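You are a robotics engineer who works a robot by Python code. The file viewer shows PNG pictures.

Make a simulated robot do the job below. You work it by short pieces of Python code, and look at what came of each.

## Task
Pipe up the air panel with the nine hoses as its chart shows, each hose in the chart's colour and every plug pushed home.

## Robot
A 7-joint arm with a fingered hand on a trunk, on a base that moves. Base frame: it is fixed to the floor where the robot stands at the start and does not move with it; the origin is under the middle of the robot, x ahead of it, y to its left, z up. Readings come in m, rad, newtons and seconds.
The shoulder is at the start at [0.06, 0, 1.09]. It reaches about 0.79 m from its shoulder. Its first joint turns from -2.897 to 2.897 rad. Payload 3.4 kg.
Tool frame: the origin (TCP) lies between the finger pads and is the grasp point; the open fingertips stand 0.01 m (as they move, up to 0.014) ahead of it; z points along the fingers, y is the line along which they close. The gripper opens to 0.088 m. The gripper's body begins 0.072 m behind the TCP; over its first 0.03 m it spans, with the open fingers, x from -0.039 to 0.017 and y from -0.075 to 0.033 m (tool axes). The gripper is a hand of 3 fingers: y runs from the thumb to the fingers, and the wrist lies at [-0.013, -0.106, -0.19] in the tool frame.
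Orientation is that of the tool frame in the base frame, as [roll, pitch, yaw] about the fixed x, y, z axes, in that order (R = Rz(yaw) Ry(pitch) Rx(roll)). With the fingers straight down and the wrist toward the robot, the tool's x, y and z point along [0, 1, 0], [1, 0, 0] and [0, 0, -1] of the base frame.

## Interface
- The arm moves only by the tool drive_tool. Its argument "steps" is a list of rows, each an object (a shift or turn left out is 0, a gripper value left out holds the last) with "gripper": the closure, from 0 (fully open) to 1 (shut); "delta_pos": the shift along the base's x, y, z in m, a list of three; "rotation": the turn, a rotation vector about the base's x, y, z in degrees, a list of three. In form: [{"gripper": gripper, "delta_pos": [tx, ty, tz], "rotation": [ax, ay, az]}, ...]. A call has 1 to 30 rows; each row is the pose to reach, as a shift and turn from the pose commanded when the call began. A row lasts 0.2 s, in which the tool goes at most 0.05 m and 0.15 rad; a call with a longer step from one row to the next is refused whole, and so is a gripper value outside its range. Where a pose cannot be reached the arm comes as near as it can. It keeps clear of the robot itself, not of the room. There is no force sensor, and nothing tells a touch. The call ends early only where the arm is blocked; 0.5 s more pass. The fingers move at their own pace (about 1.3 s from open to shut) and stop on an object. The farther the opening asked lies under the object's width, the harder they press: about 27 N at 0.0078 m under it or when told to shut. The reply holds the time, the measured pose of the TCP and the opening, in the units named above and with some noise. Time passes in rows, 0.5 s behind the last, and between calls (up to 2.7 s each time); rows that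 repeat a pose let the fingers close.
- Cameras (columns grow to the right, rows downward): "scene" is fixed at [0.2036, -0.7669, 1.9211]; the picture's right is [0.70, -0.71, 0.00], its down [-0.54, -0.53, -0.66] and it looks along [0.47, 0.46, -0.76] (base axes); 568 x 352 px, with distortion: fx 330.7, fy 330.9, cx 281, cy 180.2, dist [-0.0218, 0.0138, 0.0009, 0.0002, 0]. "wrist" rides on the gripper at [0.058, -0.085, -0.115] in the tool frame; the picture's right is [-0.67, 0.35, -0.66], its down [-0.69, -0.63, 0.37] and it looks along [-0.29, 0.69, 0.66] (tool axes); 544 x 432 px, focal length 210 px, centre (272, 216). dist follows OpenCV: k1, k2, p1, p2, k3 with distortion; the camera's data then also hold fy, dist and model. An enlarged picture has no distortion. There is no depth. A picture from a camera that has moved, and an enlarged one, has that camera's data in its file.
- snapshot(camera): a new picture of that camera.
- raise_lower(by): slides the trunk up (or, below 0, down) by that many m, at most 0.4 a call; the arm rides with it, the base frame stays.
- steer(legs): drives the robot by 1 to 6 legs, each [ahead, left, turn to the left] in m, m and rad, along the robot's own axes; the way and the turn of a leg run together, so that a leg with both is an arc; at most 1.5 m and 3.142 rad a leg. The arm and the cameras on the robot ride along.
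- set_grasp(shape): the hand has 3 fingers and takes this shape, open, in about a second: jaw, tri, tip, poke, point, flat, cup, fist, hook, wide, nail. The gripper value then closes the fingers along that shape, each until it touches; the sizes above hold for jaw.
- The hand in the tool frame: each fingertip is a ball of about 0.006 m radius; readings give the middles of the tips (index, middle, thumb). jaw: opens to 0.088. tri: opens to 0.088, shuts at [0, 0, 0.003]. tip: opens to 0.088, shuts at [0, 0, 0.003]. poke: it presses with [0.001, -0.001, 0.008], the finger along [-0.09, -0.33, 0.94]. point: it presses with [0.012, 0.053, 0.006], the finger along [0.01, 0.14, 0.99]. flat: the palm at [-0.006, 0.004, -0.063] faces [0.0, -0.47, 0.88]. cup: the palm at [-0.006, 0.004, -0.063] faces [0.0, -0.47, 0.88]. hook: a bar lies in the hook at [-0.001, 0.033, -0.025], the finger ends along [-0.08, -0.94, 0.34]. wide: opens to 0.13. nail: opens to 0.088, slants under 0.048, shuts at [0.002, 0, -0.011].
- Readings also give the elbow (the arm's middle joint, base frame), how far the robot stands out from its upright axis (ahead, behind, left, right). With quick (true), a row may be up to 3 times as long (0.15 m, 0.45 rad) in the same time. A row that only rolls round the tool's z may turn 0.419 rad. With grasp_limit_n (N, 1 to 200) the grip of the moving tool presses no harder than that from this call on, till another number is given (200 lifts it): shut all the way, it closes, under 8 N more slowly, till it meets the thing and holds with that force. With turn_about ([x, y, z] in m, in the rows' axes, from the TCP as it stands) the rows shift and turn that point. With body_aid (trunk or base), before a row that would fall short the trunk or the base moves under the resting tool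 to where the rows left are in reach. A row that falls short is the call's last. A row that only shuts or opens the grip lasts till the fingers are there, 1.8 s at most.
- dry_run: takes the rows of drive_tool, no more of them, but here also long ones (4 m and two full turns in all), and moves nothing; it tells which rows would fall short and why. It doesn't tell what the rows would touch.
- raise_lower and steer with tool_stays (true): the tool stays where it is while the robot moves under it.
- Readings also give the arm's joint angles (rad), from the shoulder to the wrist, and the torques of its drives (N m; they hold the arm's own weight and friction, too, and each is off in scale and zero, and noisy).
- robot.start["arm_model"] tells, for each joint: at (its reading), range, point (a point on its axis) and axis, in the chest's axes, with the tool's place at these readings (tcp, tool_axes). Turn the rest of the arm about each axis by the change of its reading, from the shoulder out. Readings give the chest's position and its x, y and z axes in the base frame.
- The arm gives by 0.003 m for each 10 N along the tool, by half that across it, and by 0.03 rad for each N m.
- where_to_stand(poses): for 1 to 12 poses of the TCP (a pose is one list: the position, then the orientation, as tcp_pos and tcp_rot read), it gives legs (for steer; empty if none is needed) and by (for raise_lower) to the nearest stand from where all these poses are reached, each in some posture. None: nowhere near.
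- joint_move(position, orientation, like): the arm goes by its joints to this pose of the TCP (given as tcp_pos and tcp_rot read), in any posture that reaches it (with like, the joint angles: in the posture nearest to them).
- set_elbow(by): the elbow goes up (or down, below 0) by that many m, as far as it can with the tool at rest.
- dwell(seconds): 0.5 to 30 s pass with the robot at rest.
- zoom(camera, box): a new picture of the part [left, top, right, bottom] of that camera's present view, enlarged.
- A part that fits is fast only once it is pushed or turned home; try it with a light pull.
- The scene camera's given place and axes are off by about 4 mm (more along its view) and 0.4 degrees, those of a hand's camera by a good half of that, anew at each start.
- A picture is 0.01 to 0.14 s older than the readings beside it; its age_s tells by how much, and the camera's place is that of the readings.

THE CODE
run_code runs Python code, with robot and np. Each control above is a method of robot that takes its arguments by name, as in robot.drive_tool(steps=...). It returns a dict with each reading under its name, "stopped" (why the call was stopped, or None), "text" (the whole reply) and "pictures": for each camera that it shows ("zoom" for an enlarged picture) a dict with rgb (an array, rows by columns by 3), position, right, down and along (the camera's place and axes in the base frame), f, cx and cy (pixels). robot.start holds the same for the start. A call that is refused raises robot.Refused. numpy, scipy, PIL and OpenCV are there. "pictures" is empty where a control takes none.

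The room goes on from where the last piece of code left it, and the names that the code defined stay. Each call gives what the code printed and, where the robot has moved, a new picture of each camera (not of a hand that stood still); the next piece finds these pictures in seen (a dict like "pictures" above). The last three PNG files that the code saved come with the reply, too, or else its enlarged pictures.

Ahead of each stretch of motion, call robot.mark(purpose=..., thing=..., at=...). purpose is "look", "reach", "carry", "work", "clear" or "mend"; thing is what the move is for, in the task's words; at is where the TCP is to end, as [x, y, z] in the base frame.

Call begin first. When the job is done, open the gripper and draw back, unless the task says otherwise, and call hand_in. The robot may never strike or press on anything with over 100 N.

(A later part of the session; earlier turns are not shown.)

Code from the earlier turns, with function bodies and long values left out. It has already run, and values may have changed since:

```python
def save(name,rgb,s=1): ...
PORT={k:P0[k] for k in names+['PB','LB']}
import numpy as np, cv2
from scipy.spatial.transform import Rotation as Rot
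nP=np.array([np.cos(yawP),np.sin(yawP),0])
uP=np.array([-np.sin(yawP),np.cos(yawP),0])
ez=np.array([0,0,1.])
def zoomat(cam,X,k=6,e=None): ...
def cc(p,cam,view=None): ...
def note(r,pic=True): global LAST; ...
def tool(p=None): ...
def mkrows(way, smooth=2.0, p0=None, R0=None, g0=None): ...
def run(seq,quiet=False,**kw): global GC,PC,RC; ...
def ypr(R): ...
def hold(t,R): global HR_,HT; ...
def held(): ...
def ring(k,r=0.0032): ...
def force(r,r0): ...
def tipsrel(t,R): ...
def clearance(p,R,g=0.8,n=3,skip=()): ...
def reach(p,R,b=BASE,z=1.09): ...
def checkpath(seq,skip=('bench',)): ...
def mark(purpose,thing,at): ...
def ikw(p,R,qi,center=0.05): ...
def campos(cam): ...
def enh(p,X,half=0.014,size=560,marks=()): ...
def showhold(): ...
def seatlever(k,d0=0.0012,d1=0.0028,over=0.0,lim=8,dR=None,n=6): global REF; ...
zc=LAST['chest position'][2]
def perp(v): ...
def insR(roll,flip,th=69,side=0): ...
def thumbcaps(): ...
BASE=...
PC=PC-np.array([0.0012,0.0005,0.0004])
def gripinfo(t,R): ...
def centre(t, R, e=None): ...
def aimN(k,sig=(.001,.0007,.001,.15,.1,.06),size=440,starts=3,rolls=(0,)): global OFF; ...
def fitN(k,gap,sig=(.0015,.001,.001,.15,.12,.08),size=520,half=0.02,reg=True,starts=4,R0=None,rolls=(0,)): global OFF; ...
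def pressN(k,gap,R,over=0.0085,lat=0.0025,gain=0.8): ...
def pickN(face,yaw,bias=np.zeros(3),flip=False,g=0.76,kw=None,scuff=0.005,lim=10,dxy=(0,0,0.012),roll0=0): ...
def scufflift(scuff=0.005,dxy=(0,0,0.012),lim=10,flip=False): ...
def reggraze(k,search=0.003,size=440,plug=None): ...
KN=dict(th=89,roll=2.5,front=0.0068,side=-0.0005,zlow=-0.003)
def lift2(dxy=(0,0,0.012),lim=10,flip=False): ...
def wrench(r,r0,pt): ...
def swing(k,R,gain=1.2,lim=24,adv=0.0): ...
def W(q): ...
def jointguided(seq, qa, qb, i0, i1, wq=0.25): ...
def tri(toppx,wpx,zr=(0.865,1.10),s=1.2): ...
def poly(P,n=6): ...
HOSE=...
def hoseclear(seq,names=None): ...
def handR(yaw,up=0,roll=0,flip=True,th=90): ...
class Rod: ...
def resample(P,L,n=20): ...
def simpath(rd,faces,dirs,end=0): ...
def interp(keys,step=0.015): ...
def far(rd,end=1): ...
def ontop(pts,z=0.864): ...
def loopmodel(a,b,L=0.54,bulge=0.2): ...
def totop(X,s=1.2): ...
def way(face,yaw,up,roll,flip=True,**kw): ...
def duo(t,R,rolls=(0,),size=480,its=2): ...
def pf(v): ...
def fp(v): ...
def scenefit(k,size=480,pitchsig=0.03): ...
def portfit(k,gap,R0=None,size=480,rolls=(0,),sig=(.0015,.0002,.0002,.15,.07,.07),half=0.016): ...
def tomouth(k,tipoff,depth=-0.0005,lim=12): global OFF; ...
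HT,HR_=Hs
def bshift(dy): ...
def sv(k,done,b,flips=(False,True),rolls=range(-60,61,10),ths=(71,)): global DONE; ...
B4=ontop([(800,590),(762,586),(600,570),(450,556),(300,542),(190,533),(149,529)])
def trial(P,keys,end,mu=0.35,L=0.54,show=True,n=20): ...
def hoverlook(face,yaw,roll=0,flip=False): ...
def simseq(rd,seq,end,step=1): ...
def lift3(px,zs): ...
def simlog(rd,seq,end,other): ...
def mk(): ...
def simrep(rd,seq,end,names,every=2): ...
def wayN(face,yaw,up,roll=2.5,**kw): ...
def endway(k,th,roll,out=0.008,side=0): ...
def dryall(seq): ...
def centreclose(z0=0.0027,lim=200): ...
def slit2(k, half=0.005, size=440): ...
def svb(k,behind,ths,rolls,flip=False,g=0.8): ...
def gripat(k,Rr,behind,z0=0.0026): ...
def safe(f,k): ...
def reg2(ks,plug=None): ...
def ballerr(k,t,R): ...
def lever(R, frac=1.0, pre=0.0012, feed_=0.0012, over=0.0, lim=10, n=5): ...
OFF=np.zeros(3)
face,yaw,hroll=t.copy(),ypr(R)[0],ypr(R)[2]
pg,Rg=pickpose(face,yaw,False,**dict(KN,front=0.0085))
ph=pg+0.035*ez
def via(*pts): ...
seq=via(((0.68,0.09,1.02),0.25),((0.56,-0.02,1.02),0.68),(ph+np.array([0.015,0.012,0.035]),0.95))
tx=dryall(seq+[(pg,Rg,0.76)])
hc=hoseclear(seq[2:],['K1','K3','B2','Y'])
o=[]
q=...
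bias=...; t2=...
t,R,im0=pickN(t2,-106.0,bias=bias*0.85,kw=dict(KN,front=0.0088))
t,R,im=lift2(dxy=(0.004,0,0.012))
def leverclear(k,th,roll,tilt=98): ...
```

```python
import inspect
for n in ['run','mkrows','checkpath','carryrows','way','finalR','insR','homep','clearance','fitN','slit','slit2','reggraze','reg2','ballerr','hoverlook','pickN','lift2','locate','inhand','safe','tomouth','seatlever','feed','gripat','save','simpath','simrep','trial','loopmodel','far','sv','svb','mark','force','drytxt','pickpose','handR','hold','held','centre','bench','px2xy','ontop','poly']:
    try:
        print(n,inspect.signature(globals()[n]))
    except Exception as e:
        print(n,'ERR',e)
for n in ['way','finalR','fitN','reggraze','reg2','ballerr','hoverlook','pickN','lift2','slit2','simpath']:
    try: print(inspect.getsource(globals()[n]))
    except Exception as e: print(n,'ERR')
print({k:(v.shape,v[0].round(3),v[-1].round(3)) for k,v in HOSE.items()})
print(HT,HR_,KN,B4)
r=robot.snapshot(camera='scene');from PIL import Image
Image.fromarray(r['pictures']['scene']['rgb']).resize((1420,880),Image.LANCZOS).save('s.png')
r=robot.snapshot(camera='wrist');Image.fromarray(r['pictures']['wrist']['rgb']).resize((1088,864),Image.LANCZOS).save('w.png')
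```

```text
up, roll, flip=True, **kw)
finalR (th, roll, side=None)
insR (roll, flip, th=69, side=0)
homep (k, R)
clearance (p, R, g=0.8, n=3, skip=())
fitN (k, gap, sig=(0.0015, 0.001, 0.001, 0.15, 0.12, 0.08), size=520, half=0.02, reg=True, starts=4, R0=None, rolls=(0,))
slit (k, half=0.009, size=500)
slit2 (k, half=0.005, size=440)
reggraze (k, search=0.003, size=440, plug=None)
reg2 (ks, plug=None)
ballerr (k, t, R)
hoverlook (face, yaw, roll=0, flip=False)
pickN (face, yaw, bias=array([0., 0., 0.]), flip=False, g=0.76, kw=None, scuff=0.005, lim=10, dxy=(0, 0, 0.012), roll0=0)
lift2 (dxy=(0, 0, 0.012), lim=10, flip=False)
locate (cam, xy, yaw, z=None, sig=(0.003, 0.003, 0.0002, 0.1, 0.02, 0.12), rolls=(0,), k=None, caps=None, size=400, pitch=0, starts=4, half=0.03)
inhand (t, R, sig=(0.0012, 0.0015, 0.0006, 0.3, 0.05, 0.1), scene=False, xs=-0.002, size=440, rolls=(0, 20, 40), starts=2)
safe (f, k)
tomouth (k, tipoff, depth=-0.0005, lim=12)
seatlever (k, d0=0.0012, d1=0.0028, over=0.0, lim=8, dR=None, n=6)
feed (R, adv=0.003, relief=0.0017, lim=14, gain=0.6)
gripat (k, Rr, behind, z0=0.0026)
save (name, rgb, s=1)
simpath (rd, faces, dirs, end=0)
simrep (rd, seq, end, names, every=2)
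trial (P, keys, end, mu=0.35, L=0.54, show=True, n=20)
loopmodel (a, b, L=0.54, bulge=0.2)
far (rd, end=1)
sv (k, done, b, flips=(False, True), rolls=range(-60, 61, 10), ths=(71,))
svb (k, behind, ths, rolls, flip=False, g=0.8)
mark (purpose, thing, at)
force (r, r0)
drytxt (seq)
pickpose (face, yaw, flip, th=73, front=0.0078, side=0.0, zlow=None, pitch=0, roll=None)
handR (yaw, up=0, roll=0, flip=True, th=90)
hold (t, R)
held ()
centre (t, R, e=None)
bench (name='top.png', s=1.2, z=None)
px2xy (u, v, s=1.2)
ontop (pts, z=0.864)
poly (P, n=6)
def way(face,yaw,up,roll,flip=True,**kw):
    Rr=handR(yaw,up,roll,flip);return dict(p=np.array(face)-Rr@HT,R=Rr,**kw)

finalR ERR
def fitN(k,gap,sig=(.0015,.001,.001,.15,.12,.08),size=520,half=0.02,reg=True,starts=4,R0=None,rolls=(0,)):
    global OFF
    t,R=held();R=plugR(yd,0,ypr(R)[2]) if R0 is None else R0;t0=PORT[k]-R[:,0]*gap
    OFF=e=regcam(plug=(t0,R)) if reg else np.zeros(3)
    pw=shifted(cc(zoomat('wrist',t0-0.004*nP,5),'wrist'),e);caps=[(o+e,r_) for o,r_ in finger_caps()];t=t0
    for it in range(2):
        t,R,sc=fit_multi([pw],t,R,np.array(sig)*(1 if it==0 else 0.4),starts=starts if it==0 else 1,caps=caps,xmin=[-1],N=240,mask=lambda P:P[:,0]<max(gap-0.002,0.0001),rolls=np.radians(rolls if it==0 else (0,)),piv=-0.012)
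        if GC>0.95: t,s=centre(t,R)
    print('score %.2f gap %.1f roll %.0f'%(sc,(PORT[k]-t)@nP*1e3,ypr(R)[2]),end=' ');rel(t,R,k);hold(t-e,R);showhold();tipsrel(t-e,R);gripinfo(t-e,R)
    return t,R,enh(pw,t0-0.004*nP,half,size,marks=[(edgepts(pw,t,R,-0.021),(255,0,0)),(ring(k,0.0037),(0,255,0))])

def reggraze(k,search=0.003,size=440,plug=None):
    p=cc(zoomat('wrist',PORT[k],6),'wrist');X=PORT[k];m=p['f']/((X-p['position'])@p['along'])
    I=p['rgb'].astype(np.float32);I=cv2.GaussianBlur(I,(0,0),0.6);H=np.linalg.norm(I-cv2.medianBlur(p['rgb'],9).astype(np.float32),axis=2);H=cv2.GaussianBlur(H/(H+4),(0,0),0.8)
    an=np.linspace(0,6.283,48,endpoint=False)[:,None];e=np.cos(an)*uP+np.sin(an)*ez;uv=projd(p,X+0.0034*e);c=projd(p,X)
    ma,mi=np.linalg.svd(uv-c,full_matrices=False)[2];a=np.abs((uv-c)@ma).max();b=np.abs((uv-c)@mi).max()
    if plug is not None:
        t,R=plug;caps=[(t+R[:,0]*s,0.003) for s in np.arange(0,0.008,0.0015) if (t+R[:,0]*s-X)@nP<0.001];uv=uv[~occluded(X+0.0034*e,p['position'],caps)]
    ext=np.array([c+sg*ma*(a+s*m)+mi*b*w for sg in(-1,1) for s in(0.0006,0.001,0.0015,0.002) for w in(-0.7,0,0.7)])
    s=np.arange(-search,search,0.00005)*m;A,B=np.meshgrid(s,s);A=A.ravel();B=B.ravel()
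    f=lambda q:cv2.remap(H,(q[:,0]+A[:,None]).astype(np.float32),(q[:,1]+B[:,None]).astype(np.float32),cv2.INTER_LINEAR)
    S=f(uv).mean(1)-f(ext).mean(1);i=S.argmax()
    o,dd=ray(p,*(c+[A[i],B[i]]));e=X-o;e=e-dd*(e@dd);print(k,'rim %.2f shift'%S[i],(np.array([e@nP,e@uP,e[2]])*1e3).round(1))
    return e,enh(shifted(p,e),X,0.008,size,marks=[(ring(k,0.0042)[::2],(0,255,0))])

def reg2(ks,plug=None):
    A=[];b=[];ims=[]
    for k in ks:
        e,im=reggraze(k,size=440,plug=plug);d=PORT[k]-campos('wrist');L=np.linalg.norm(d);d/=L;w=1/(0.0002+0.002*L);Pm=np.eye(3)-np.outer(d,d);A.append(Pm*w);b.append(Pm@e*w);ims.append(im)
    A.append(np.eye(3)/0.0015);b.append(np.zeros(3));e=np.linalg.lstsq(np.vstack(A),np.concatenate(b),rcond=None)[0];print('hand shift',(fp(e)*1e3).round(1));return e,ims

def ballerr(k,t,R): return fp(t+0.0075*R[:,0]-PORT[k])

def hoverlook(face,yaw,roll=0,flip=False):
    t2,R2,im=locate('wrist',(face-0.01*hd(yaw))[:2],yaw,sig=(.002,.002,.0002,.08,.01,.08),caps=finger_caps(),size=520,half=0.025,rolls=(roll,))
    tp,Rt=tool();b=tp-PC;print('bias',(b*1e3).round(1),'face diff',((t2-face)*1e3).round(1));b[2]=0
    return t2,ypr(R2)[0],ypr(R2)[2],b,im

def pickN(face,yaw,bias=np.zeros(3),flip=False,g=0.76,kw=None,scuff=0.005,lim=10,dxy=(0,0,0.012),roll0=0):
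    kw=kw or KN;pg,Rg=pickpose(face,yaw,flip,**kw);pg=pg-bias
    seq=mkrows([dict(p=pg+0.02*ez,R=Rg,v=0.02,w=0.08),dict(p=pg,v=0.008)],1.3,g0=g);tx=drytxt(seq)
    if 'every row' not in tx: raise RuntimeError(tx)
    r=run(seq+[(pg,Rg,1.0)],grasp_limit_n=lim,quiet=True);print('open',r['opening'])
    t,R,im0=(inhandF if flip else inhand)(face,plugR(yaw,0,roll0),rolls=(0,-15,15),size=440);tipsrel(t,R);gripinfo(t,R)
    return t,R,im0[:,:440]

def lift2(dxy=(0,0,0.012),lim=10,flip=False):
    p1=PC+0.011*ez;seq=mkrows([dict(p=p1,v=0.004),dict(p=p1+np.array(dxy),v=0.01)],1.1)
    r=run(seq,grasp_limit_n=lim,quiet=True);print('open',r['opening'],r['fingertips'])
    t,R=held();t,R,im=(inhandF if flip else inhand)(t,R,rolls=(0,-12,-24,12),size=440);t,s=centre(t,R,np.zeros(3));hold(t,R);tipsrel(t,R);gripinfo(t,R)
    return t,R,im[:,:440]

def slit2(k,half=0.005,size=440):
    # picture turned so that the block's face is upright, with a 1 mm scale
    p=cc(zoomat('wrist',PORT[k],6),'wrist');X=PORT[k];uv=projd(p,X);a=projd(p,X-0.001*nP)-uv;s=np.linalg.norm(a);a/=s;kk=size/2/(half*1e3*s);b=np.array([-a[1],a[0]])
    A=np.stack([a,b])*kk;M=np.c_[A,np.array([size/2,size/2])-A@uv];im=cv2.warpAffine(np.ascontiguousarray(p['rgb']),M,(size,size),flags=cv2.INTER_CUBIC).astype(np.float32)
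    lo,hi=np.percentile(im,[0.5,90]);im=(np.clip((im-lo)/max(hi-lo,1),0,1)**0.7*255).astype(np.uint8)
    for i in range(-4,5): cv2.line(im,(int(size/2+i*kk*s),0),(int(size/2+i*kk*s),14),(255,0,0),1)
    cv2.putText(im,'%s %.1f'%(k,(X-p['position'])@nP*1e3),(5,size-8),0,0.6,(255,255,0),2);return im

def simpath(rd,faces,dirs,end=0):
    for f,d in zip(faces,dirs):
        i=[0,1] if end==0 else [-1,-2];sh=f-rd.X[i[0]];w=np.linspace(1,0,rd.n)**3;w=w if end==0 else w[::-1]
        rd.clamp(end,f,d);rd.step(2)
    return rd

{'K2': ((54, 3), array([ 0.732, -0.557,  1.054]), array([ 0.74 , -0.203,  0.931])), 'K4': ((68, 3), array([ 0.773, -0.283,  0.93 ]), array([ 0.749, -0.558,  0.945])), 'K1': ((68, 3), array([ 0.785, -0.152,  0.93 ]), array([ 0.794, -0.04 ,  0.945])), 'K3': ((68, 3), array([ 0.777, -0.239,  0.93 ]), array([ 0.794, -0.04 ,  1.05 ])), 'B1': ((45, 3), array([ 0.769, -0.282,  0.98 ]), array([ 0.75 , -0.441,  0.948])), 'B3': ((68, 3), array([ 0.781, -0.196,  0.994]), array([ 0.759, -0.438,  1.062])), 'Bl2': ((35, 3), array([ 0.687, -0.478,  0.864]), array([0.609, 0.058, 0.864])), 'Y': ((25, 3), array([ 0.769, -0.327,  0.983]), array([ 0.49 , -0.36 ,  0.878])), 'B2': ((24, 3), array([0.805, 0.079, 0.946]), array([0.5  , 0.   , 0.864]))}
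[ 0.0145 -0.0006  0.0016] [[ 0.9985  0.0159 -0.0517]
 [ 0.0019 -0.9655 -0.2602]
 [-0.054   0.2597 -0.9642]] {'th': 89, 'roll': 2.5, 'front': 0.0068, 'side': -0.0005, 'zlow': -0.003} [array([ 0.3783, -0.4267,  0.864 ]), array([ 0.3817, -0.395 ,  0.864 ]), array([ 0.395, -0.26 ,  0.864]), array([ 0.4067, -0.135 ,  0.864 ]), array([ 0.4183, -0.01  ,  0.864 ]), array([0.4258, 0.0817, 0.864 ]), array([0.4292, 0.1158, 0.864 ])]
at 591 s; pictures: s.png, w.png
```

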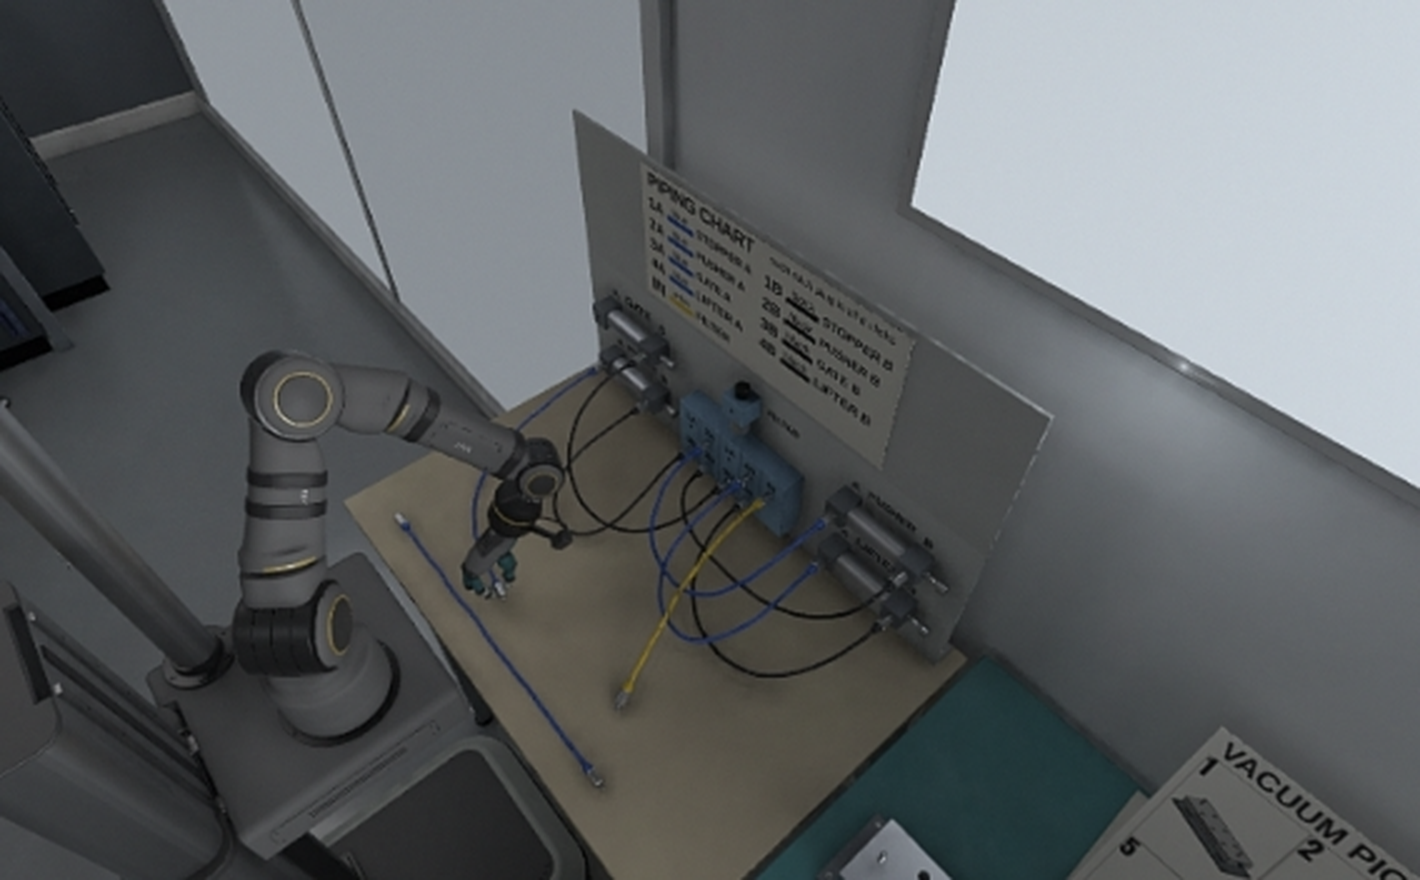

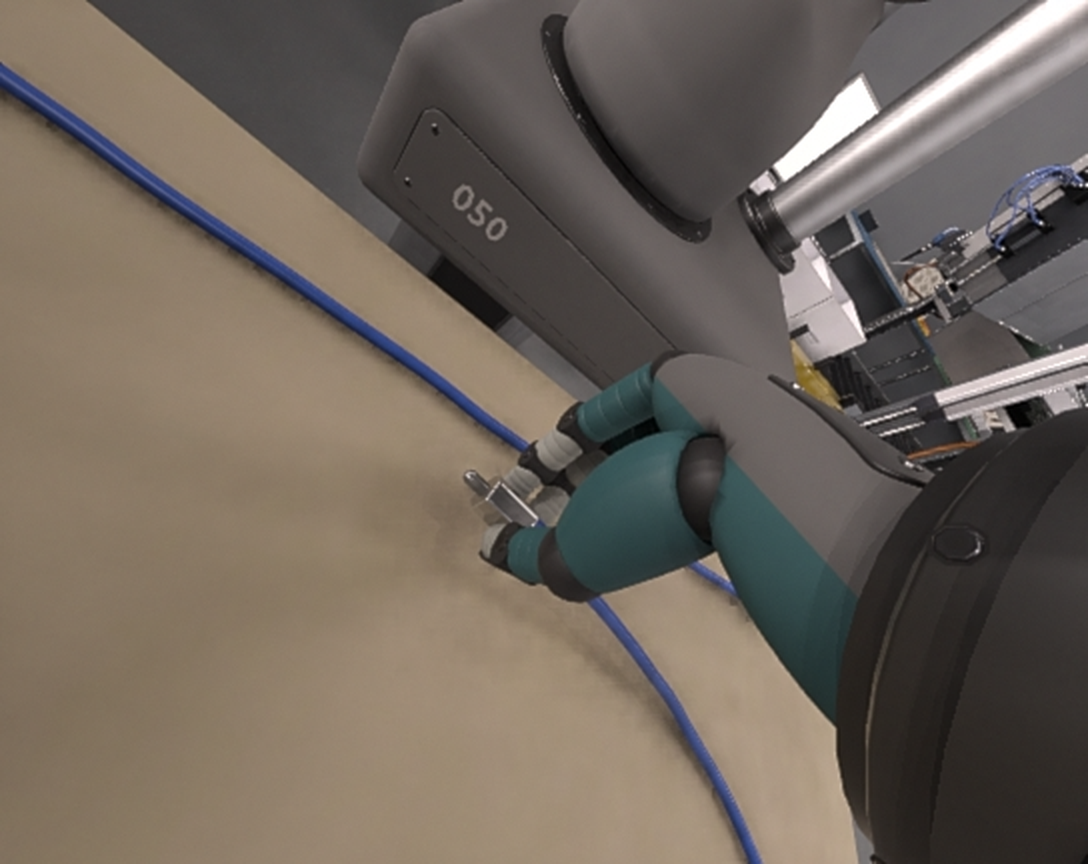

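```python
t,R=held();print(t,ypr(R))
for th in (71,73):
    for roll in (-8,-10,-12): leverclear('1A',th,roll,tilt=98)
for n in ['K1','K3','B3']:
    print(n,HOSE[n][::5].round(3).tolist())
```

```text
[ 0.4531 -0.1331  0.8893] [-106.1   -4.   -12.5]
1A 71 -8 ['finger-hose2A 3', 'finger-plug2A -0', 'finger-plug2A 4', 'finger-plug2A 8', 'finger-plug2A 8'] reach 0.544
1A 71 -10 ['finger-hose2A 4', 'finger-plug2A 1', 'finger-plug2A 5', 'finger-plug2A 9', 'finger-plug2A 9'] reach 0.545
1A 71 -12 ['finger-plug2A 5', 'finger-plug2A 2', 'finger-plug2A 6', 'finger-plug2A 9', 'flange-hoseGB 8'] reach 0.546
1A 73 -8 ['finger-plug2A 4', 'finger-plug2A 0', 'finger-plug2A 5', 'finger-plug2A 8', 'cam-plate 8'] reach 0.550
1A 73 -10 ['finger-plug2A 5', 'finger-plug2A 2', 'finger-plug2A 6', 'finger-plug2A 9', 'cam-plate 8'] reach 0.551
1A 73 -12 ['cam-GB 4', 'finger-plug2A 3', 'finger-plug2A 7', 'finger-plug2A 9', 'cam-plate 8'] reach 0.552
K1 [[0.785, -0.152, 0.93], [0.747, -0.153, 0.925], [0.712, -0.155, 0.913], [0.677, -0.154, 0.898], [0.653, -0.148, 0.885], [0.625, -0.128, 0.872], [0.607, -0.097, 0.865], [0.607, -0.06, 0.867], [0.62, -0.037, 0.875], [0.649, -0.019, 0.892], [0.681, -0.015, 0.91], [0.715, -0.021, 0.926], [0.74, -0.028, 0.936], [0.776, -0.037, 0.944]]
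K3 [[0.777, -0.239, 0.93], [0.74, -0.234, 0.925], [0.706, -0.222, 0.916], [0.674, -0.204, 0.907], [0.654, -0.185, 0.903], [0.635, -0.153, 0.905], [0.626, -0.118, 0.916], [0.628, -0.086, 0.934], [0.638, -0.066, 0.952], [0.658, -0.048, 0.978], [0.685, -0.038, 1.002], [0.715, -0.035, 1.024], [0.74, -0.035, 1.037], [0.776, -0.039, 1.048]]
B3 [[0.781, -0.196, 0.994], [0.744, -0.196, 0.989], [0.708, -0.202, 0.978], [0.676, -0.216, 0.966], [0.654, -0.232, 0.958], [0.632, -0.262, 0.952], [0.618, -0.296, 0.953], [0.613, -0.332, 0.962], [0.618, -0.357, 0.974], [0.632, -0.386, 0.994], [0.654, -0.407, 1.015], [0.681, -0.423, 1.036], [0.705, -0.43, 1.049], [0.741, -0.436, 1.06]]
at 591 s; pictures: none, as the robot has not moved
```

```python
W=[wayN((0.468,-0.160,0.925),-90,3,0,v=0.018,w=0.07),wayN((0.53,-0.188,0.975),-60,8,-4,v=0.028,w=0.09),wayN((0.62,-0.185,1.003),-28,13,-8,v=0.032,w=0.09),wayN((0.71,-0.158,1.005),-9,17,-11,v=0.032,w=0.09)]+endway('1A',72,-11)
seq=mkrows(W);print(len(seq),dryall(seq));print(hoseclear(seq,['K1','K3','B3','B1','K2','Y']));print(checkpath(seq))
print(np.round(seq[-1][0],4))
for i in range(0,len(seq),3):
    p,Rr,g=seq[i];print(i,(p+Rr@HT).round(3),ypr(Rr@HR_))
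```

```text
at home [('finger-valve', 4.1), ('finger-plug2A', 6.7), ('thumb-valve', 9.6)] reach 0.543
27 every row is in reach
(0.0017, 26, 'finger', 'B3')
27 rows; least clearance (26, ('finger-plug2A', 7.7)) every row is in reach
True
[ 0.7826 -0.1533  0.9771]
0 [ 0.454 -0.135  0.892] [-105.3   -4.2  -12.7]
3 [ 0.464 -0.153  0.916] [-94.4  -5.6 -14.4]
6 [ 0.488 -0.169  0.941] [-80.6  -7.9 -16. ]
9 [ 0.519 -0.183  0.966] [-65.2 -10.4 -18.2]
12 [ 0.559 -0.187  0.984] [-49.7 -12.9 -20.1]
15 [ 0.602 -0.186  0.998] [-34.1 -15.3 -22.1]
18 [ 0.663 -0.172  1.004] [-18.5 -18.1 -24.5]
21 [ 0.738 -0.154  0.999] [ -4.8 -20.4 -26.5]
24 [ 0.787 -0.153  0.984] [ -1.  -20.7 -26.8]
at 591 s; pictures: scene, wrist
```

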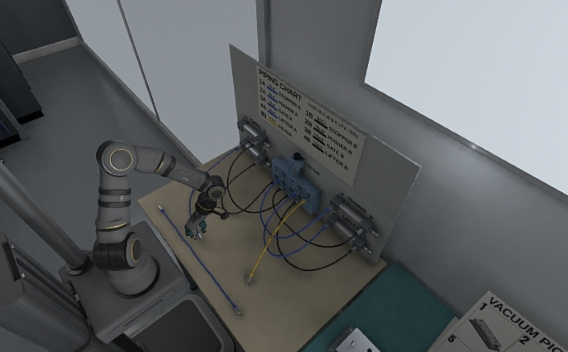

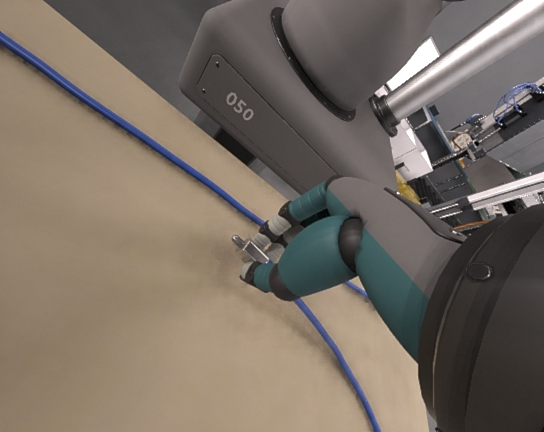

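```python
mark('carry','blue hose plug to valve port 1A',seq[-1][0])
r=run(seq+[seq[-1]],grasp_limit_n=18,quiet=True);print(r['stopped'],r['opening'],r['fingertips']);REF=LAST
t,R,im=aimN('1A');save('a.png',im);print(ballerr('1A',t,R)*1e3)
```

```text
off (mm, mrad) [ 0.3  0.1 -0.7] [ 1.8  3.  -1. ]
None 0.0077 [[0.0057, 0.0087, 0.0033], [-0.0097, 0.0097, 0.0029], [0.0004, -0.011, 0.0022]]
reg [('F', 0.85)] res 0.0 hand shift (in,left,up) [-0.6 -0.1  0.4]
score 0.57 roll -29 slide -0.5
in hand: face [15.  -0.9  0.3] pinch [ 1.1 -0.7  1.9] tilt 96.3 side -0.7
tip to 1A: in -8.5 left 1.0 up 2.3 | axis left 5.1 up 23.5 deg
tips on plug [[-9.7, -9.7, 0.1], [-25.0, -10.0, 2.3], [-14.6, 10.0, -2.4]]
depth 2.0 flats off by -13
[-10.8297   0.7445   1.2568]
at 597 s; pictures: scene, wrist, a.png
```

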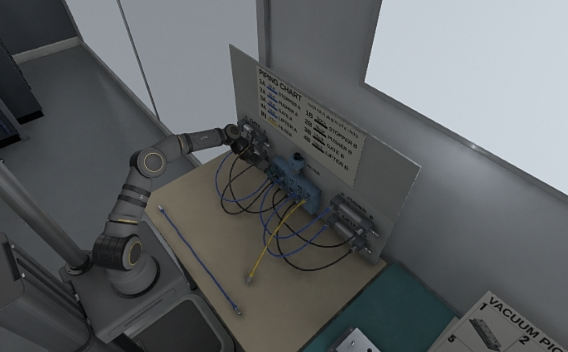

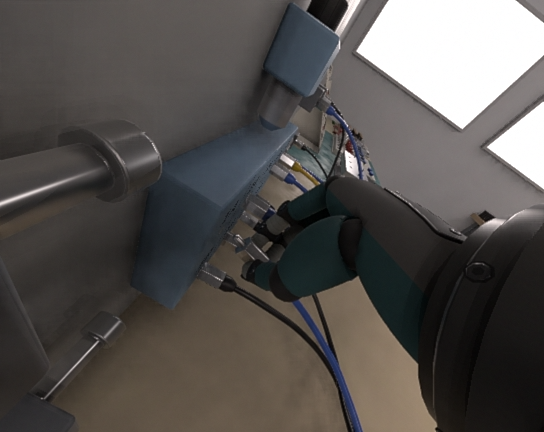

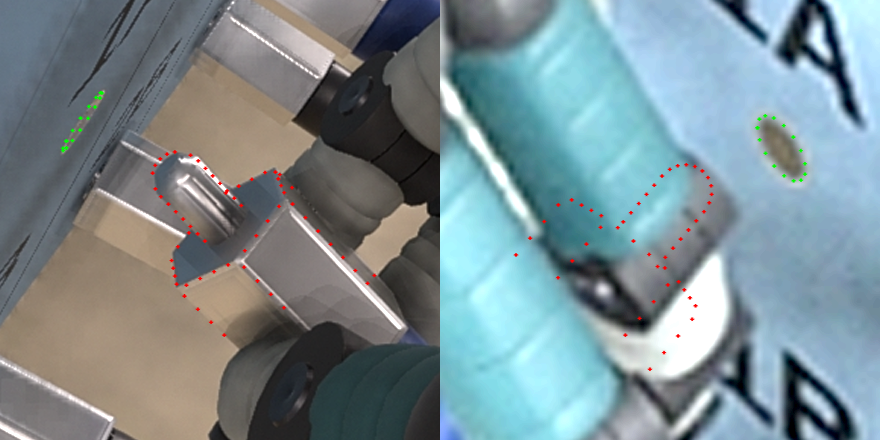

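```python
t0,R0_=held()
e,ims=reg2(['1A','F'],plug=(t0,R0_));save('b.png',np.hstack(ims));print(fp(OFF)*1e3)
print(ballerr('1A',t0+e,R0_)*1e3)
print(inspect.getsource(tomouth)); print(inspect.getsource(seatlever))
```

```text
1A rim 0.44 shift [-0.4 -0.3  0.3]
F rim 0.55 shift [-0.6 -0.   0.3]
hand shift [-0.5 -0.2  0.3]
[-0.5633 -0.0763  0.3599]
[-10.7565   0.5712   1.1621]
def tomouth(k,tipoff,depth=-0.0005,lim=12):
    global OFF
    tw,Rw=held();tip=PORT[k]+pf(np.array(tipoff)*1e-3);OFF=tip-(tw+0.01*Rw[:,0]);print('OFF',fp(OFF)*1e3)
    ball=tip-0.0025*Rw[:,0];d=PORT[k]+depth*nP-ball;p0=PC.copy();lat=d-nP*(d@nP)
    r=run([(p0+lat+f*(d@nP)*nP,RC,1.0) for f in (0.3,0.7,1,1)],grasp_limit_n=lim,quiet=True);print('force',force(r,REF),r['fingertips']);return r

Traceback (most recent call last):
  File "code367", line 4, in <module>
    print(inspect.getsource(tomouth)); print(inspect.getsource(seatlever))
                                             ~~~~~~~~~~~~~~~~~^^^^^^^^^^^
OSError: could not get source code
at 597 s; pictures: b.png
```

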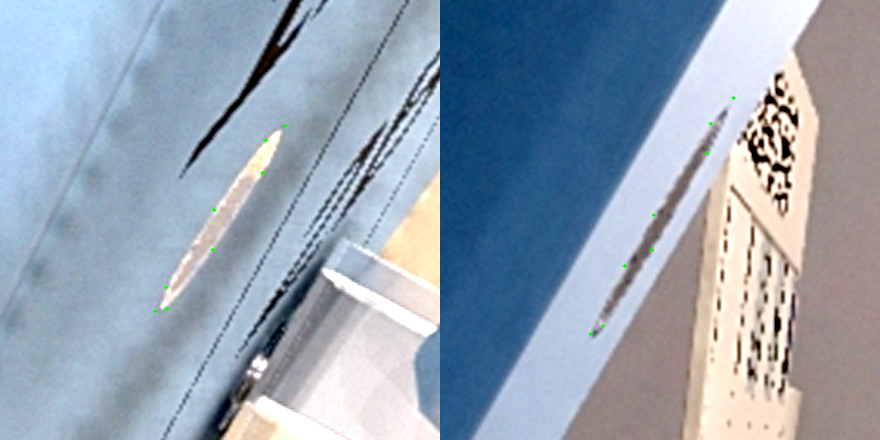

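```python
err=ballerr('1A',t0+e,R0_);OFF=e
mark('work','blue hose plug into valve port 1A',PC+0.02*nP)
lat=-pf(np.array([0,err[1],err[2]]));dd=-err[0]-0.0005;p0=PC.copy()
r=run([(p0+lat+f*dd*nP,RC,1.0) for f in (0.35,0.65,0.87,1,1)],grasp_limit_n=12,quiet=True);print('force',force(r,REF),r['fingertips'])
tt,RR=held();gap=(PORT['1A']-(tt+OFF))@nP
t,R,im=fitN('1A',gap,R0=RR,sig=(.001,.0007,.001,.1,.08,.06));save('a.png',np.hstack([im,cv2.resize(slit2('1A',half=0.008),(520,520))]));print(ballerr('1A',t,R)*1e3)
```

```text
off (mm, mrad) [-0.7 -2.1 -0.3] [ 1.3  2.3 -1.8]
force [ 1.4  0.3 -0.5] [[0.0047, 0.0098, 0.0037], [-0.009, 0.0084, 0.0025], [0.0009, -0.0115, 0.002]]
reg [] res 0.0 hand shift (in,left,up) [0. 0. 0.]
score 0.56 gap 7.7 roll -29 tip to 1A: in 1.4 left -5.0 up 1.5 | axis left -2.8 up 24.0 deg
in hand: face [15.   1.   0.4] pinch [ 1.2 -0.8  1.7] tilt 95.3 side 7.1
tips on plug [[-9.4, -10.3, -0.8], [-23.0, -10.2, 1.7], [-15.6, 10.4, -1.9]]
depth 1.8 flats off by -10
[-0.9027 -4.8648  0.4717]
at 599 s; pictures: scene, wrist, a.png
```

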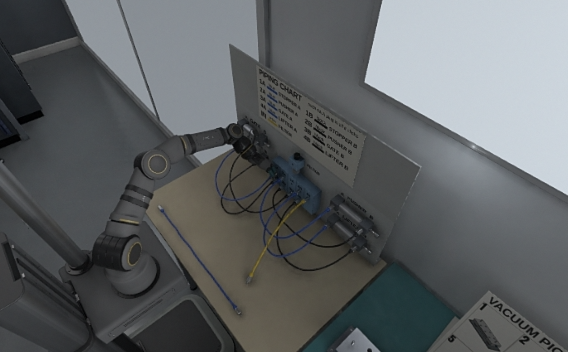

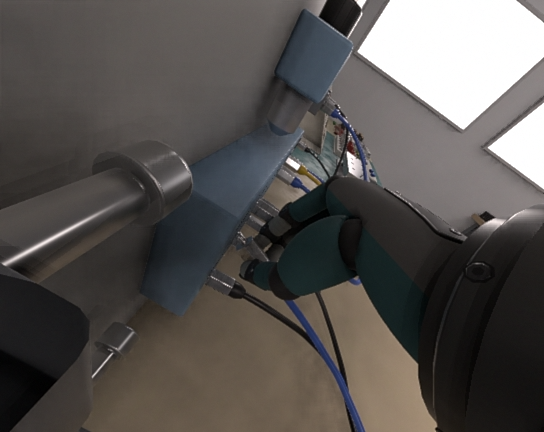

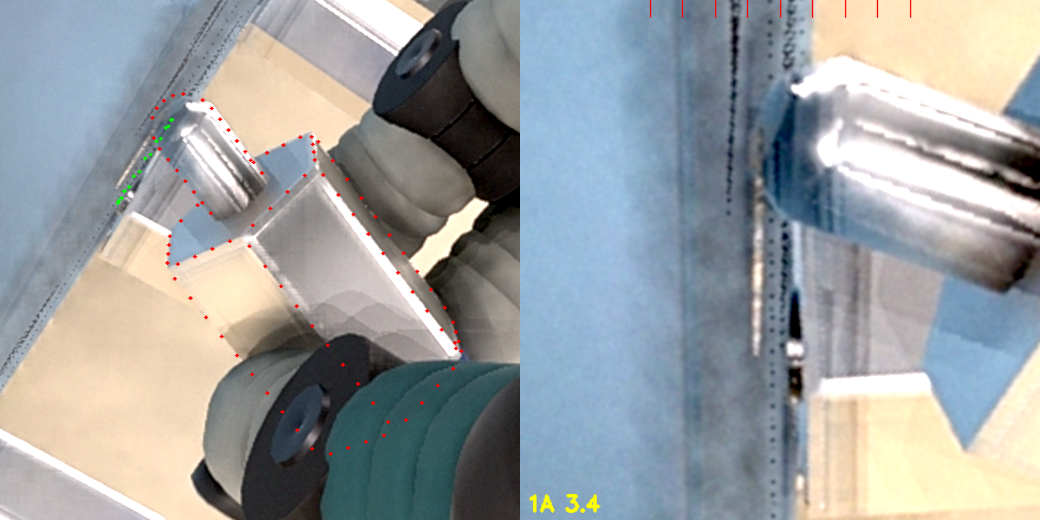

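```python
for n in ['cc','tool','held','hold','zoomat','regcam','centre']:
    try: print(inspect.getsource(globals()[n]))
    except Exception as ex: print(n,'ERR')
print(fp(np.array(LAST['tcp_pos'])-PC)*1e3, fp(tool()[0]-PC)*1e3, fp(np.array(REF['tcp_pos'])-p0)*1e3)
for i in range(3):
    r_=robot.snapshot(camera='wrist');print(np.round(r_['pictures']['wrist']['position'],5))
print(np.round(LAST['joints'] if 'joints' in LAST else 0,4)); print([k for k in LAST.keys()])
```

```text
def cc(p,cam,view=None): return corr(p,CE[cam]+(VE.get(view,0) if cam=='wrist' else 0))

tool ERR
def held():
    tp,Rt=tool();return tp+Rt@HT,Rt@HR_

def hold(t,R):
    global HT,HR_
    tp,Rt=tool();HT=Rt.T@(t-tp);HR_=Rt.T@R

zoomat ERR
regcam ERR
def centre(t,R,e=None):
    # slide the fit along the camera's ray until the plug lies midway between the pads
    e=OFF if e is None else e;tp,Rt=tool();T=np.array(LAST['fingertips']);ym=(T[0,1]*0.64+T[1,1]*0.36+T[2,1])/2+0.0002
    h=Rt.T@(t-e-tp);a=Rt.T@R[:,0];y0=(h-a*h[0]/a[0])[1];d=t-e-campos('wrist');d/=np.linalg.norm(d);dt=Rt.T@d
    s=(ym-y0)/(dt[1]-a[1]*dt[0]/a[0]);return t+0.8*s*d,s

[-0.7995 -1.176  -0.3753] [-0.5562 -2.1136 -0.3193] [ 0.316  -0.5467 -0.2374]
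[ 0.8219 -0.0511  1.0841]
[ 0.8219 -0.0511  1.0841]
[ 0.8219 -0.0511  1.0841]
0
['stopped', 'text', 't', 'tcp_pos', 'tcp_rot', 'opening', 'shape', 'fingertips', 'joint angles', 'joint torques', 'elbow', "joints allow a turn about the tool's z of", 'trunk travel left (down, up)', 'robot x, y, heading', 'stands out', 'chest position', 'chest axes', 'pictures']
at 599 s; pictures: none, as the robot has not moved
```

```python
mark('mend','blue hose plug into valve port 1A',PC-0.004*nP+0.003*uP)
p0=PC.copy();r=run([(p0-0.003*nP+0.0005*uP,RC,1.0),(p0-0.004*nP+0.003*uP,RC,1.0),(p0-0.004*nP+0.003*uP,RC,1.0)],grasp_limit_n=12,quiet=True);print('force',force(r,REF),r['fingertips'])
t,R,im=aimN('1A',sig=(.001,.001,.001,.15,.1,.1));t0,R0_=held()
e,ims=reg2(['1A','F'],plug=(t0,R0_));save('a.png',np.hstack([im[:,:440]]+ims));print(ballerr('1A',t0+e,R0_)*1e3)
```

```text
off (mm, mrad) [ 2.5 -1.5 -0.6] [-1.3  3.  -0. ]
force [-0.3  0.4 -0.9] [[0.0047, 0.0098, 0.0037], [-0.009, 0.0084, 0.0025], [0.0009, -0.0115, 0.002]]
reg [] res 0.0 hand shift (in,left,up) [0. 0. 0.]
score 0.55 roll -29 slide -0.0
in hand: face [15.1  0.8  0.7] pinch [ 1.2 -0.8  1.7] tilt 94.2 side 6.6
tip to 1A: in 0.8 left -1.0 up 0.7 | axis left -2.3 up 22.8 deg
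tips on plug [[-9.4, -10.3, -0.6], [-23.1, -10.2, 1.6], [-15.5, 10.4, -2.0]]
depth 1.8 flats off by -10
1A rim 0.57 shift [-2.8 -0.3  0.1]
F rim 0.43 shift [-3.1 -0.1  0. ]
hand shift [-2.7 -0.3  0.1]
[-4.2877 -1.2382 -0.1441]
at 599 s; pictures: scene, wrist, a.png
```

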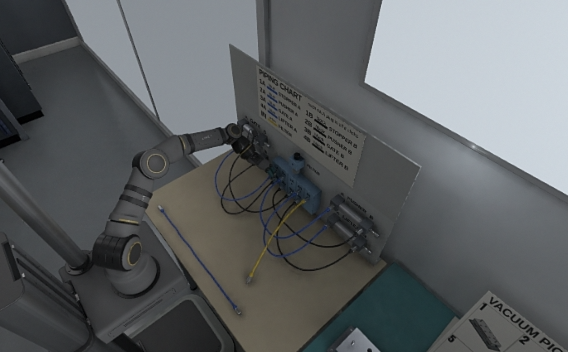

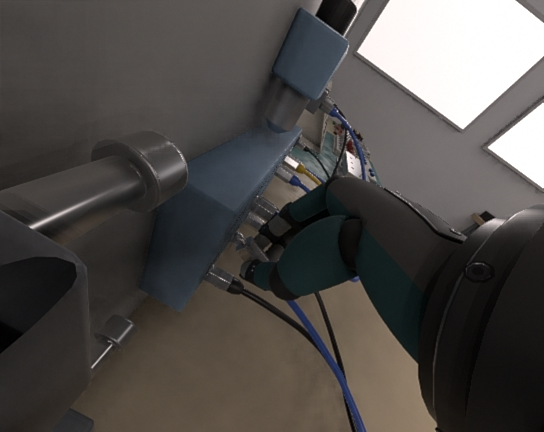

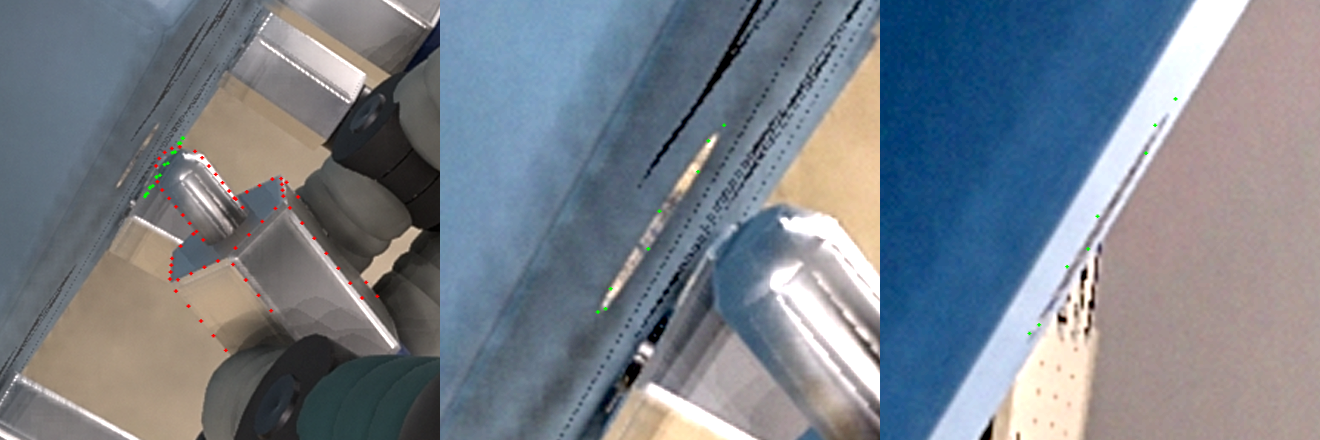

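```python
print(LAST['text'][:900]);print(LAST['t'],REF['t'])
print(fp(np.array(LAST['tcp_pos'])-PC)*1e3, fp(tool()[0]-PC)*1e3)
r_=robot.snapshot(camera='wrist');print(r_['text'][:600]);print(np.round(r_['pictures']['wrist']['position'],5))
t0,R0_=held()
e,ims=reg2(['1A','F'],plug=(t0,R0_));save('a.png',np.hstack(ims));print(ballerr('1A',t0+e,R0_)*1e3)
print(fp(tool()[0]-PC)*1e3)
```

```text
t: 599.4
tcp_pos: [0.7893, -0.1531, 0.9767]
tcp_rot: [2.941, -0.304, -0.029]
opening: 0.0078
shape: jaw
fingertips: [[0.0047, 0.0098, 0.0037], [-0.009, 0.0084, 0.0025], [0.0009, -0.0115, 0.002]]
joint angles: [-0.677, 1.042, -0.731, 1.052, -0.297, 1.145, 2.037]
joint torques: [0.07, -12.91, -3.18, -4.12, -0.49, 0.06, 0.01]
elbow: [0.4255, -0.013, 1.2017]
joints allow a turn about the tool's z of: [0.349, -3.491]
trunk travel left (down, up): [-0.563, 0.027]
robot x, y, heading: [0.1607, -0.1167, -0.092]
stands out: [0.668, 0.266, 0.261, 0.265]
chest position: [0.157, -0.118, 1.0904]
chest axes: [[0.996, -0.0889, -0.0001], [0.0889, 0.996, -0.0009], [0.0001, 0.0009, 1.0]]
599.4 597.4
[ 0.3642 -1.6156  0.7247] [ 2.6023 -1.3086 -0.6153]
taken
[ 0.8213 -0.0469  1.0835]
1A rim 0.56 shift [-2.8 -0.3  0.1]
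F rim 0.46 shift [-3.1 -0.1 -0. ]
hand shift [-2.8 -0.3  0. ]
[-4.2959 -1.232  -0.1948]
[ 2.6023 -1.3086 -0.6153]
at 599 s; pictures: a.png
```

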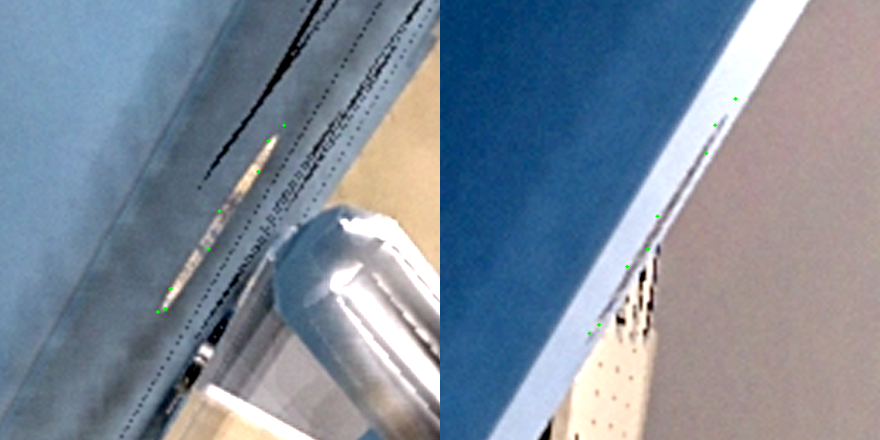

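```python
mark('work','blue hose plug into valve port 1A',PC+0.012*nP)
p0=PC.copy();lat=pf(np.array([0,0.0014,0.0001]))
r=run([(p0+lat+d*nP,RC,1.0) for d in (0.0005,0.002,0.0036,0.0036)],grasp_limit_n=12,quiet=True);print('force',force(r,REF),r['fingertips'],r['t'],fp(np.array(r['tcp_pos'])-PC)*1e3)
tt,RR=held();gap=0.008
t,R,im=fitN('1A',gap,R0=RR,sig=(.0015,.001,.001,.1,.08,.06));save('a.png',np.hstack([im,cv2.resize(slit2('1A',half=0.008),(520,520))]));print(ballerr('1A',t,R)*1e3)
```

```text
off (mm, mrad) [ 0.9 -0.5 -0. ] [-0.8  4.3 -1.6]
force [1.1 1.1 0.2] [[0.0041, 0.0107, 0.0047], [-0.009, 0.0084, 0.0025], [0.0009, -0.0115, 0.002]] 600.4 [-0.5082 -2.072   0.5247]
reg [] res 0.0 hand shift (in,left,up) [0. 0. 0.]
score 0.56 gap 6.7 roll -29 tip to 1A: in 2.6 left 1.0 up 0.8 | axis left -2.2 up 22.4 deg
in hand: face [14.7  1.   1.2] pinch [ 0.9 -0.5  2.2] tilt 93.9 side 6.3
tips on plug [[-9.7, -11.1, -0.9], [-22.8, -9.8, 2.0], [-15.2, 10.8, -1.6]]
depth 2.2 flats off by -10
[ 0.2503  1.0731 -0.1794]
at 600 s; pictures: scene, wrist, a.png
```

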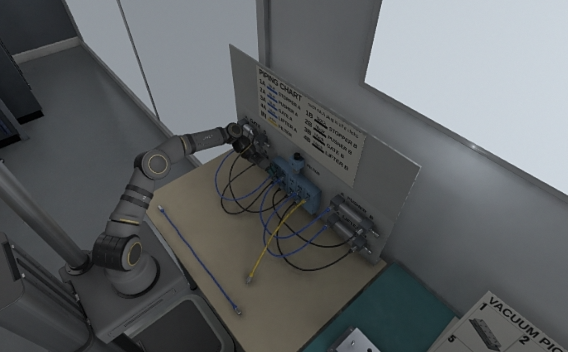

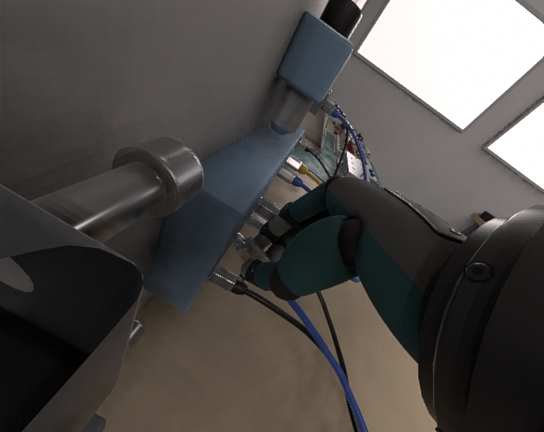

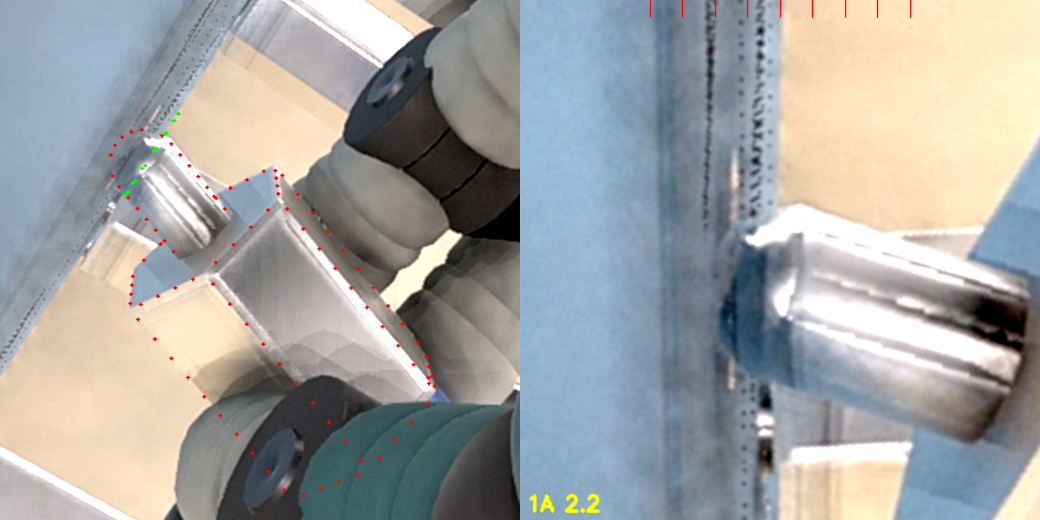

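```python
print(np.array(LAST['joint torques'])-np.array(REF['joint torques']));print(LAST['joint angles'],REF['joint angles'])
print(clearance(PC,RC,0.87,6))
cp=campos('wrist');print(cp)
ps=cc(zoomat('scene',cp,6),'scene');a=enh(ps,cp,half=0.08,size=700)
ps2=cc(zoomat('scene',PORT['1A'],6),'scene');b=enh(ps2,PORT['1A']-0.01*nP,half=0.03,size=700,marks=[(ring('1A',0.0034),(0,255,0))])
save('a.png',np.hstack([a,b]))
r_=robot.snapshot(camera='wrist');Image.fromarray(r_['pictures']['wrist']['rgb']).resize((1088,864),Image.LANCZOS).save('w.png')
```

```text
[-0.97  0.07  0.11 -0.45 -0.02 -0.3   0.1 ]
[-0.665, 1.059, -0.726, 1.018, -0.291, 1.162, 2.032] [-0.7, 1.016, -0.74, 1.107, -0.305, 1.126, 2.046]
[('finger-plug2A', 4.4), ('cam-GB', 7.2), ('finger-hose2A', 8.0), ('flange-hoseGB', 9.1), ('finger-valve', 10.9), ('cam-Gbarrel', 11.6)]
[ 0.8216 -0.0488  1.0848]
at 600 s; pictures: a.png, w.png
```

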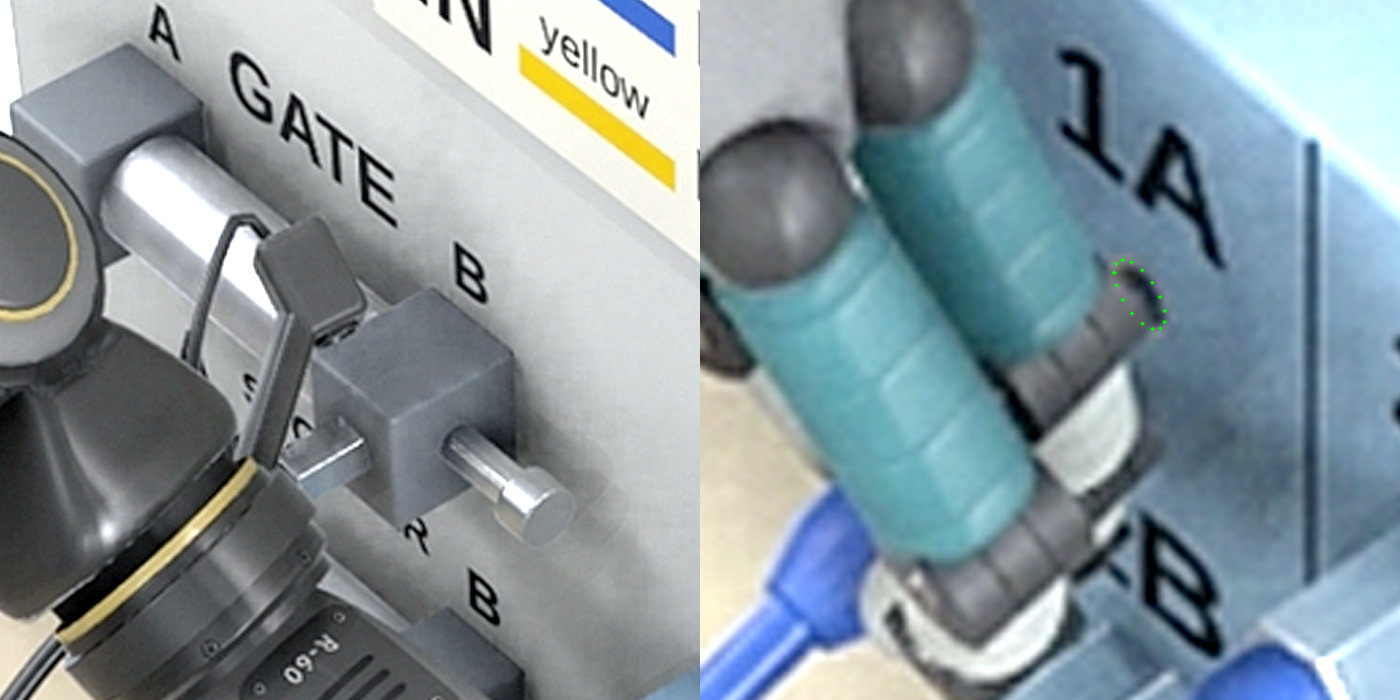

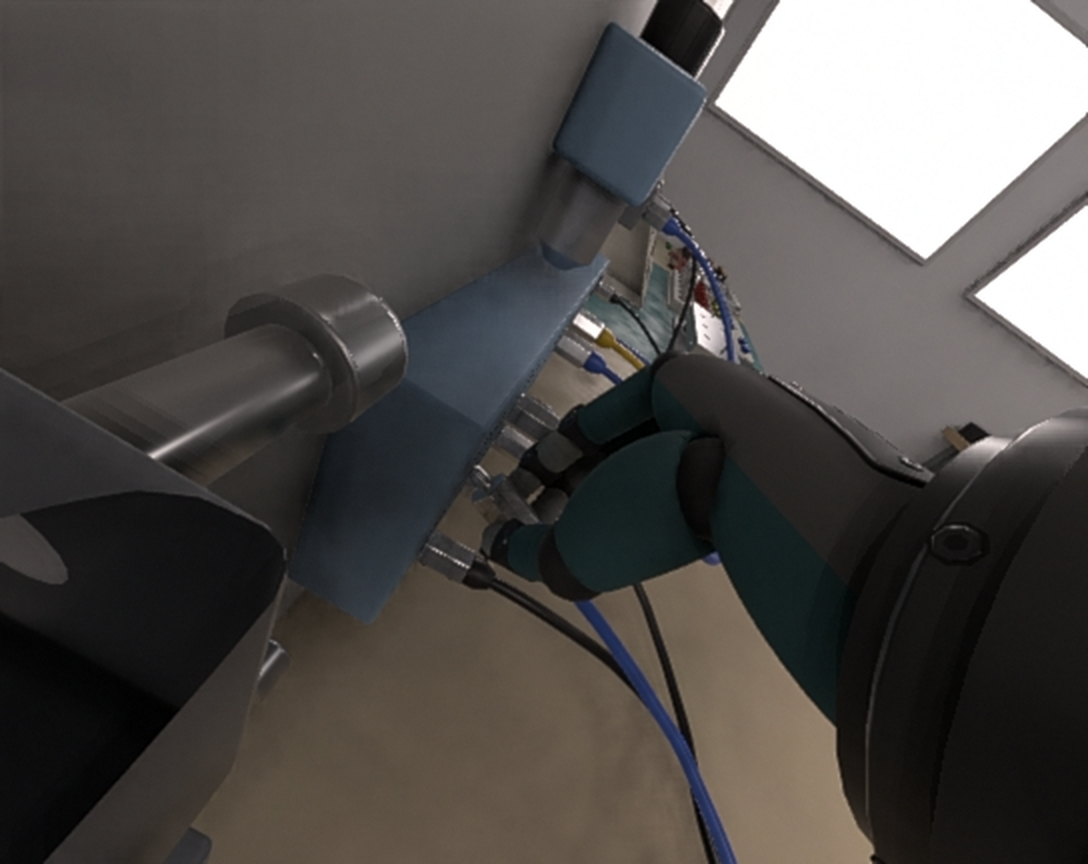

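```python
p0=PC.copy()
r=run([(p0+d*nP,RC,1.0) for d in (0.001,0.002,0.002)],grasp_limit_n=12,quiet=True);print('force',force(r,REF),r['fingertips'],r['t'],fp(np.array(r['tcp_pos'])-PC)*1e3)
tt,RR=held();gap=0.006
t,R,im=fitN('1A',gap,R0=RR,sig=(.0015,.001,.001,.1,.08,.06));save('a.png',np.hstack([im,cv2.resize(slit2('1A',half=0.008),(520,520))]));print(ballerr('1A',t,R)*1e3)
```

```text
off (mm, mrad) [-0.5 -1.8 -0.7] [ 0.3  5.7 -4.3]
force [2.7 1.5 0.3] [[0.0041, 0.0107, 0.0047], [-0.0104, 0.0101, 0.0025], [-0.0007, -0.0107, 0.0021]] 601.2 [-0.4368 -2.7925 -0.6753]
reg [] res 0.0 hand shift (in,left,up) [0. 0. 0.]
score 0.55 gap 6.6 roll -30 tip to 1A: in 2.6 left -0.2 up -0.4 | axis left 0.1 up 22.6 deg
in hand: face [13.9  1.   1.5] pinch [-0.   0.1  2.6] tilt 94.6 side 4.0
tips on plug [[-9.3, -10.6, -0.5], [-23.6, -10.4, 2.9], [-15.4, 10.6, -1.3]]
depth 2.6 flats off by -11
[ 0.3233 -0.2214 -1.3625]
at 601 s; pictures: scene, wrist, a.png
```

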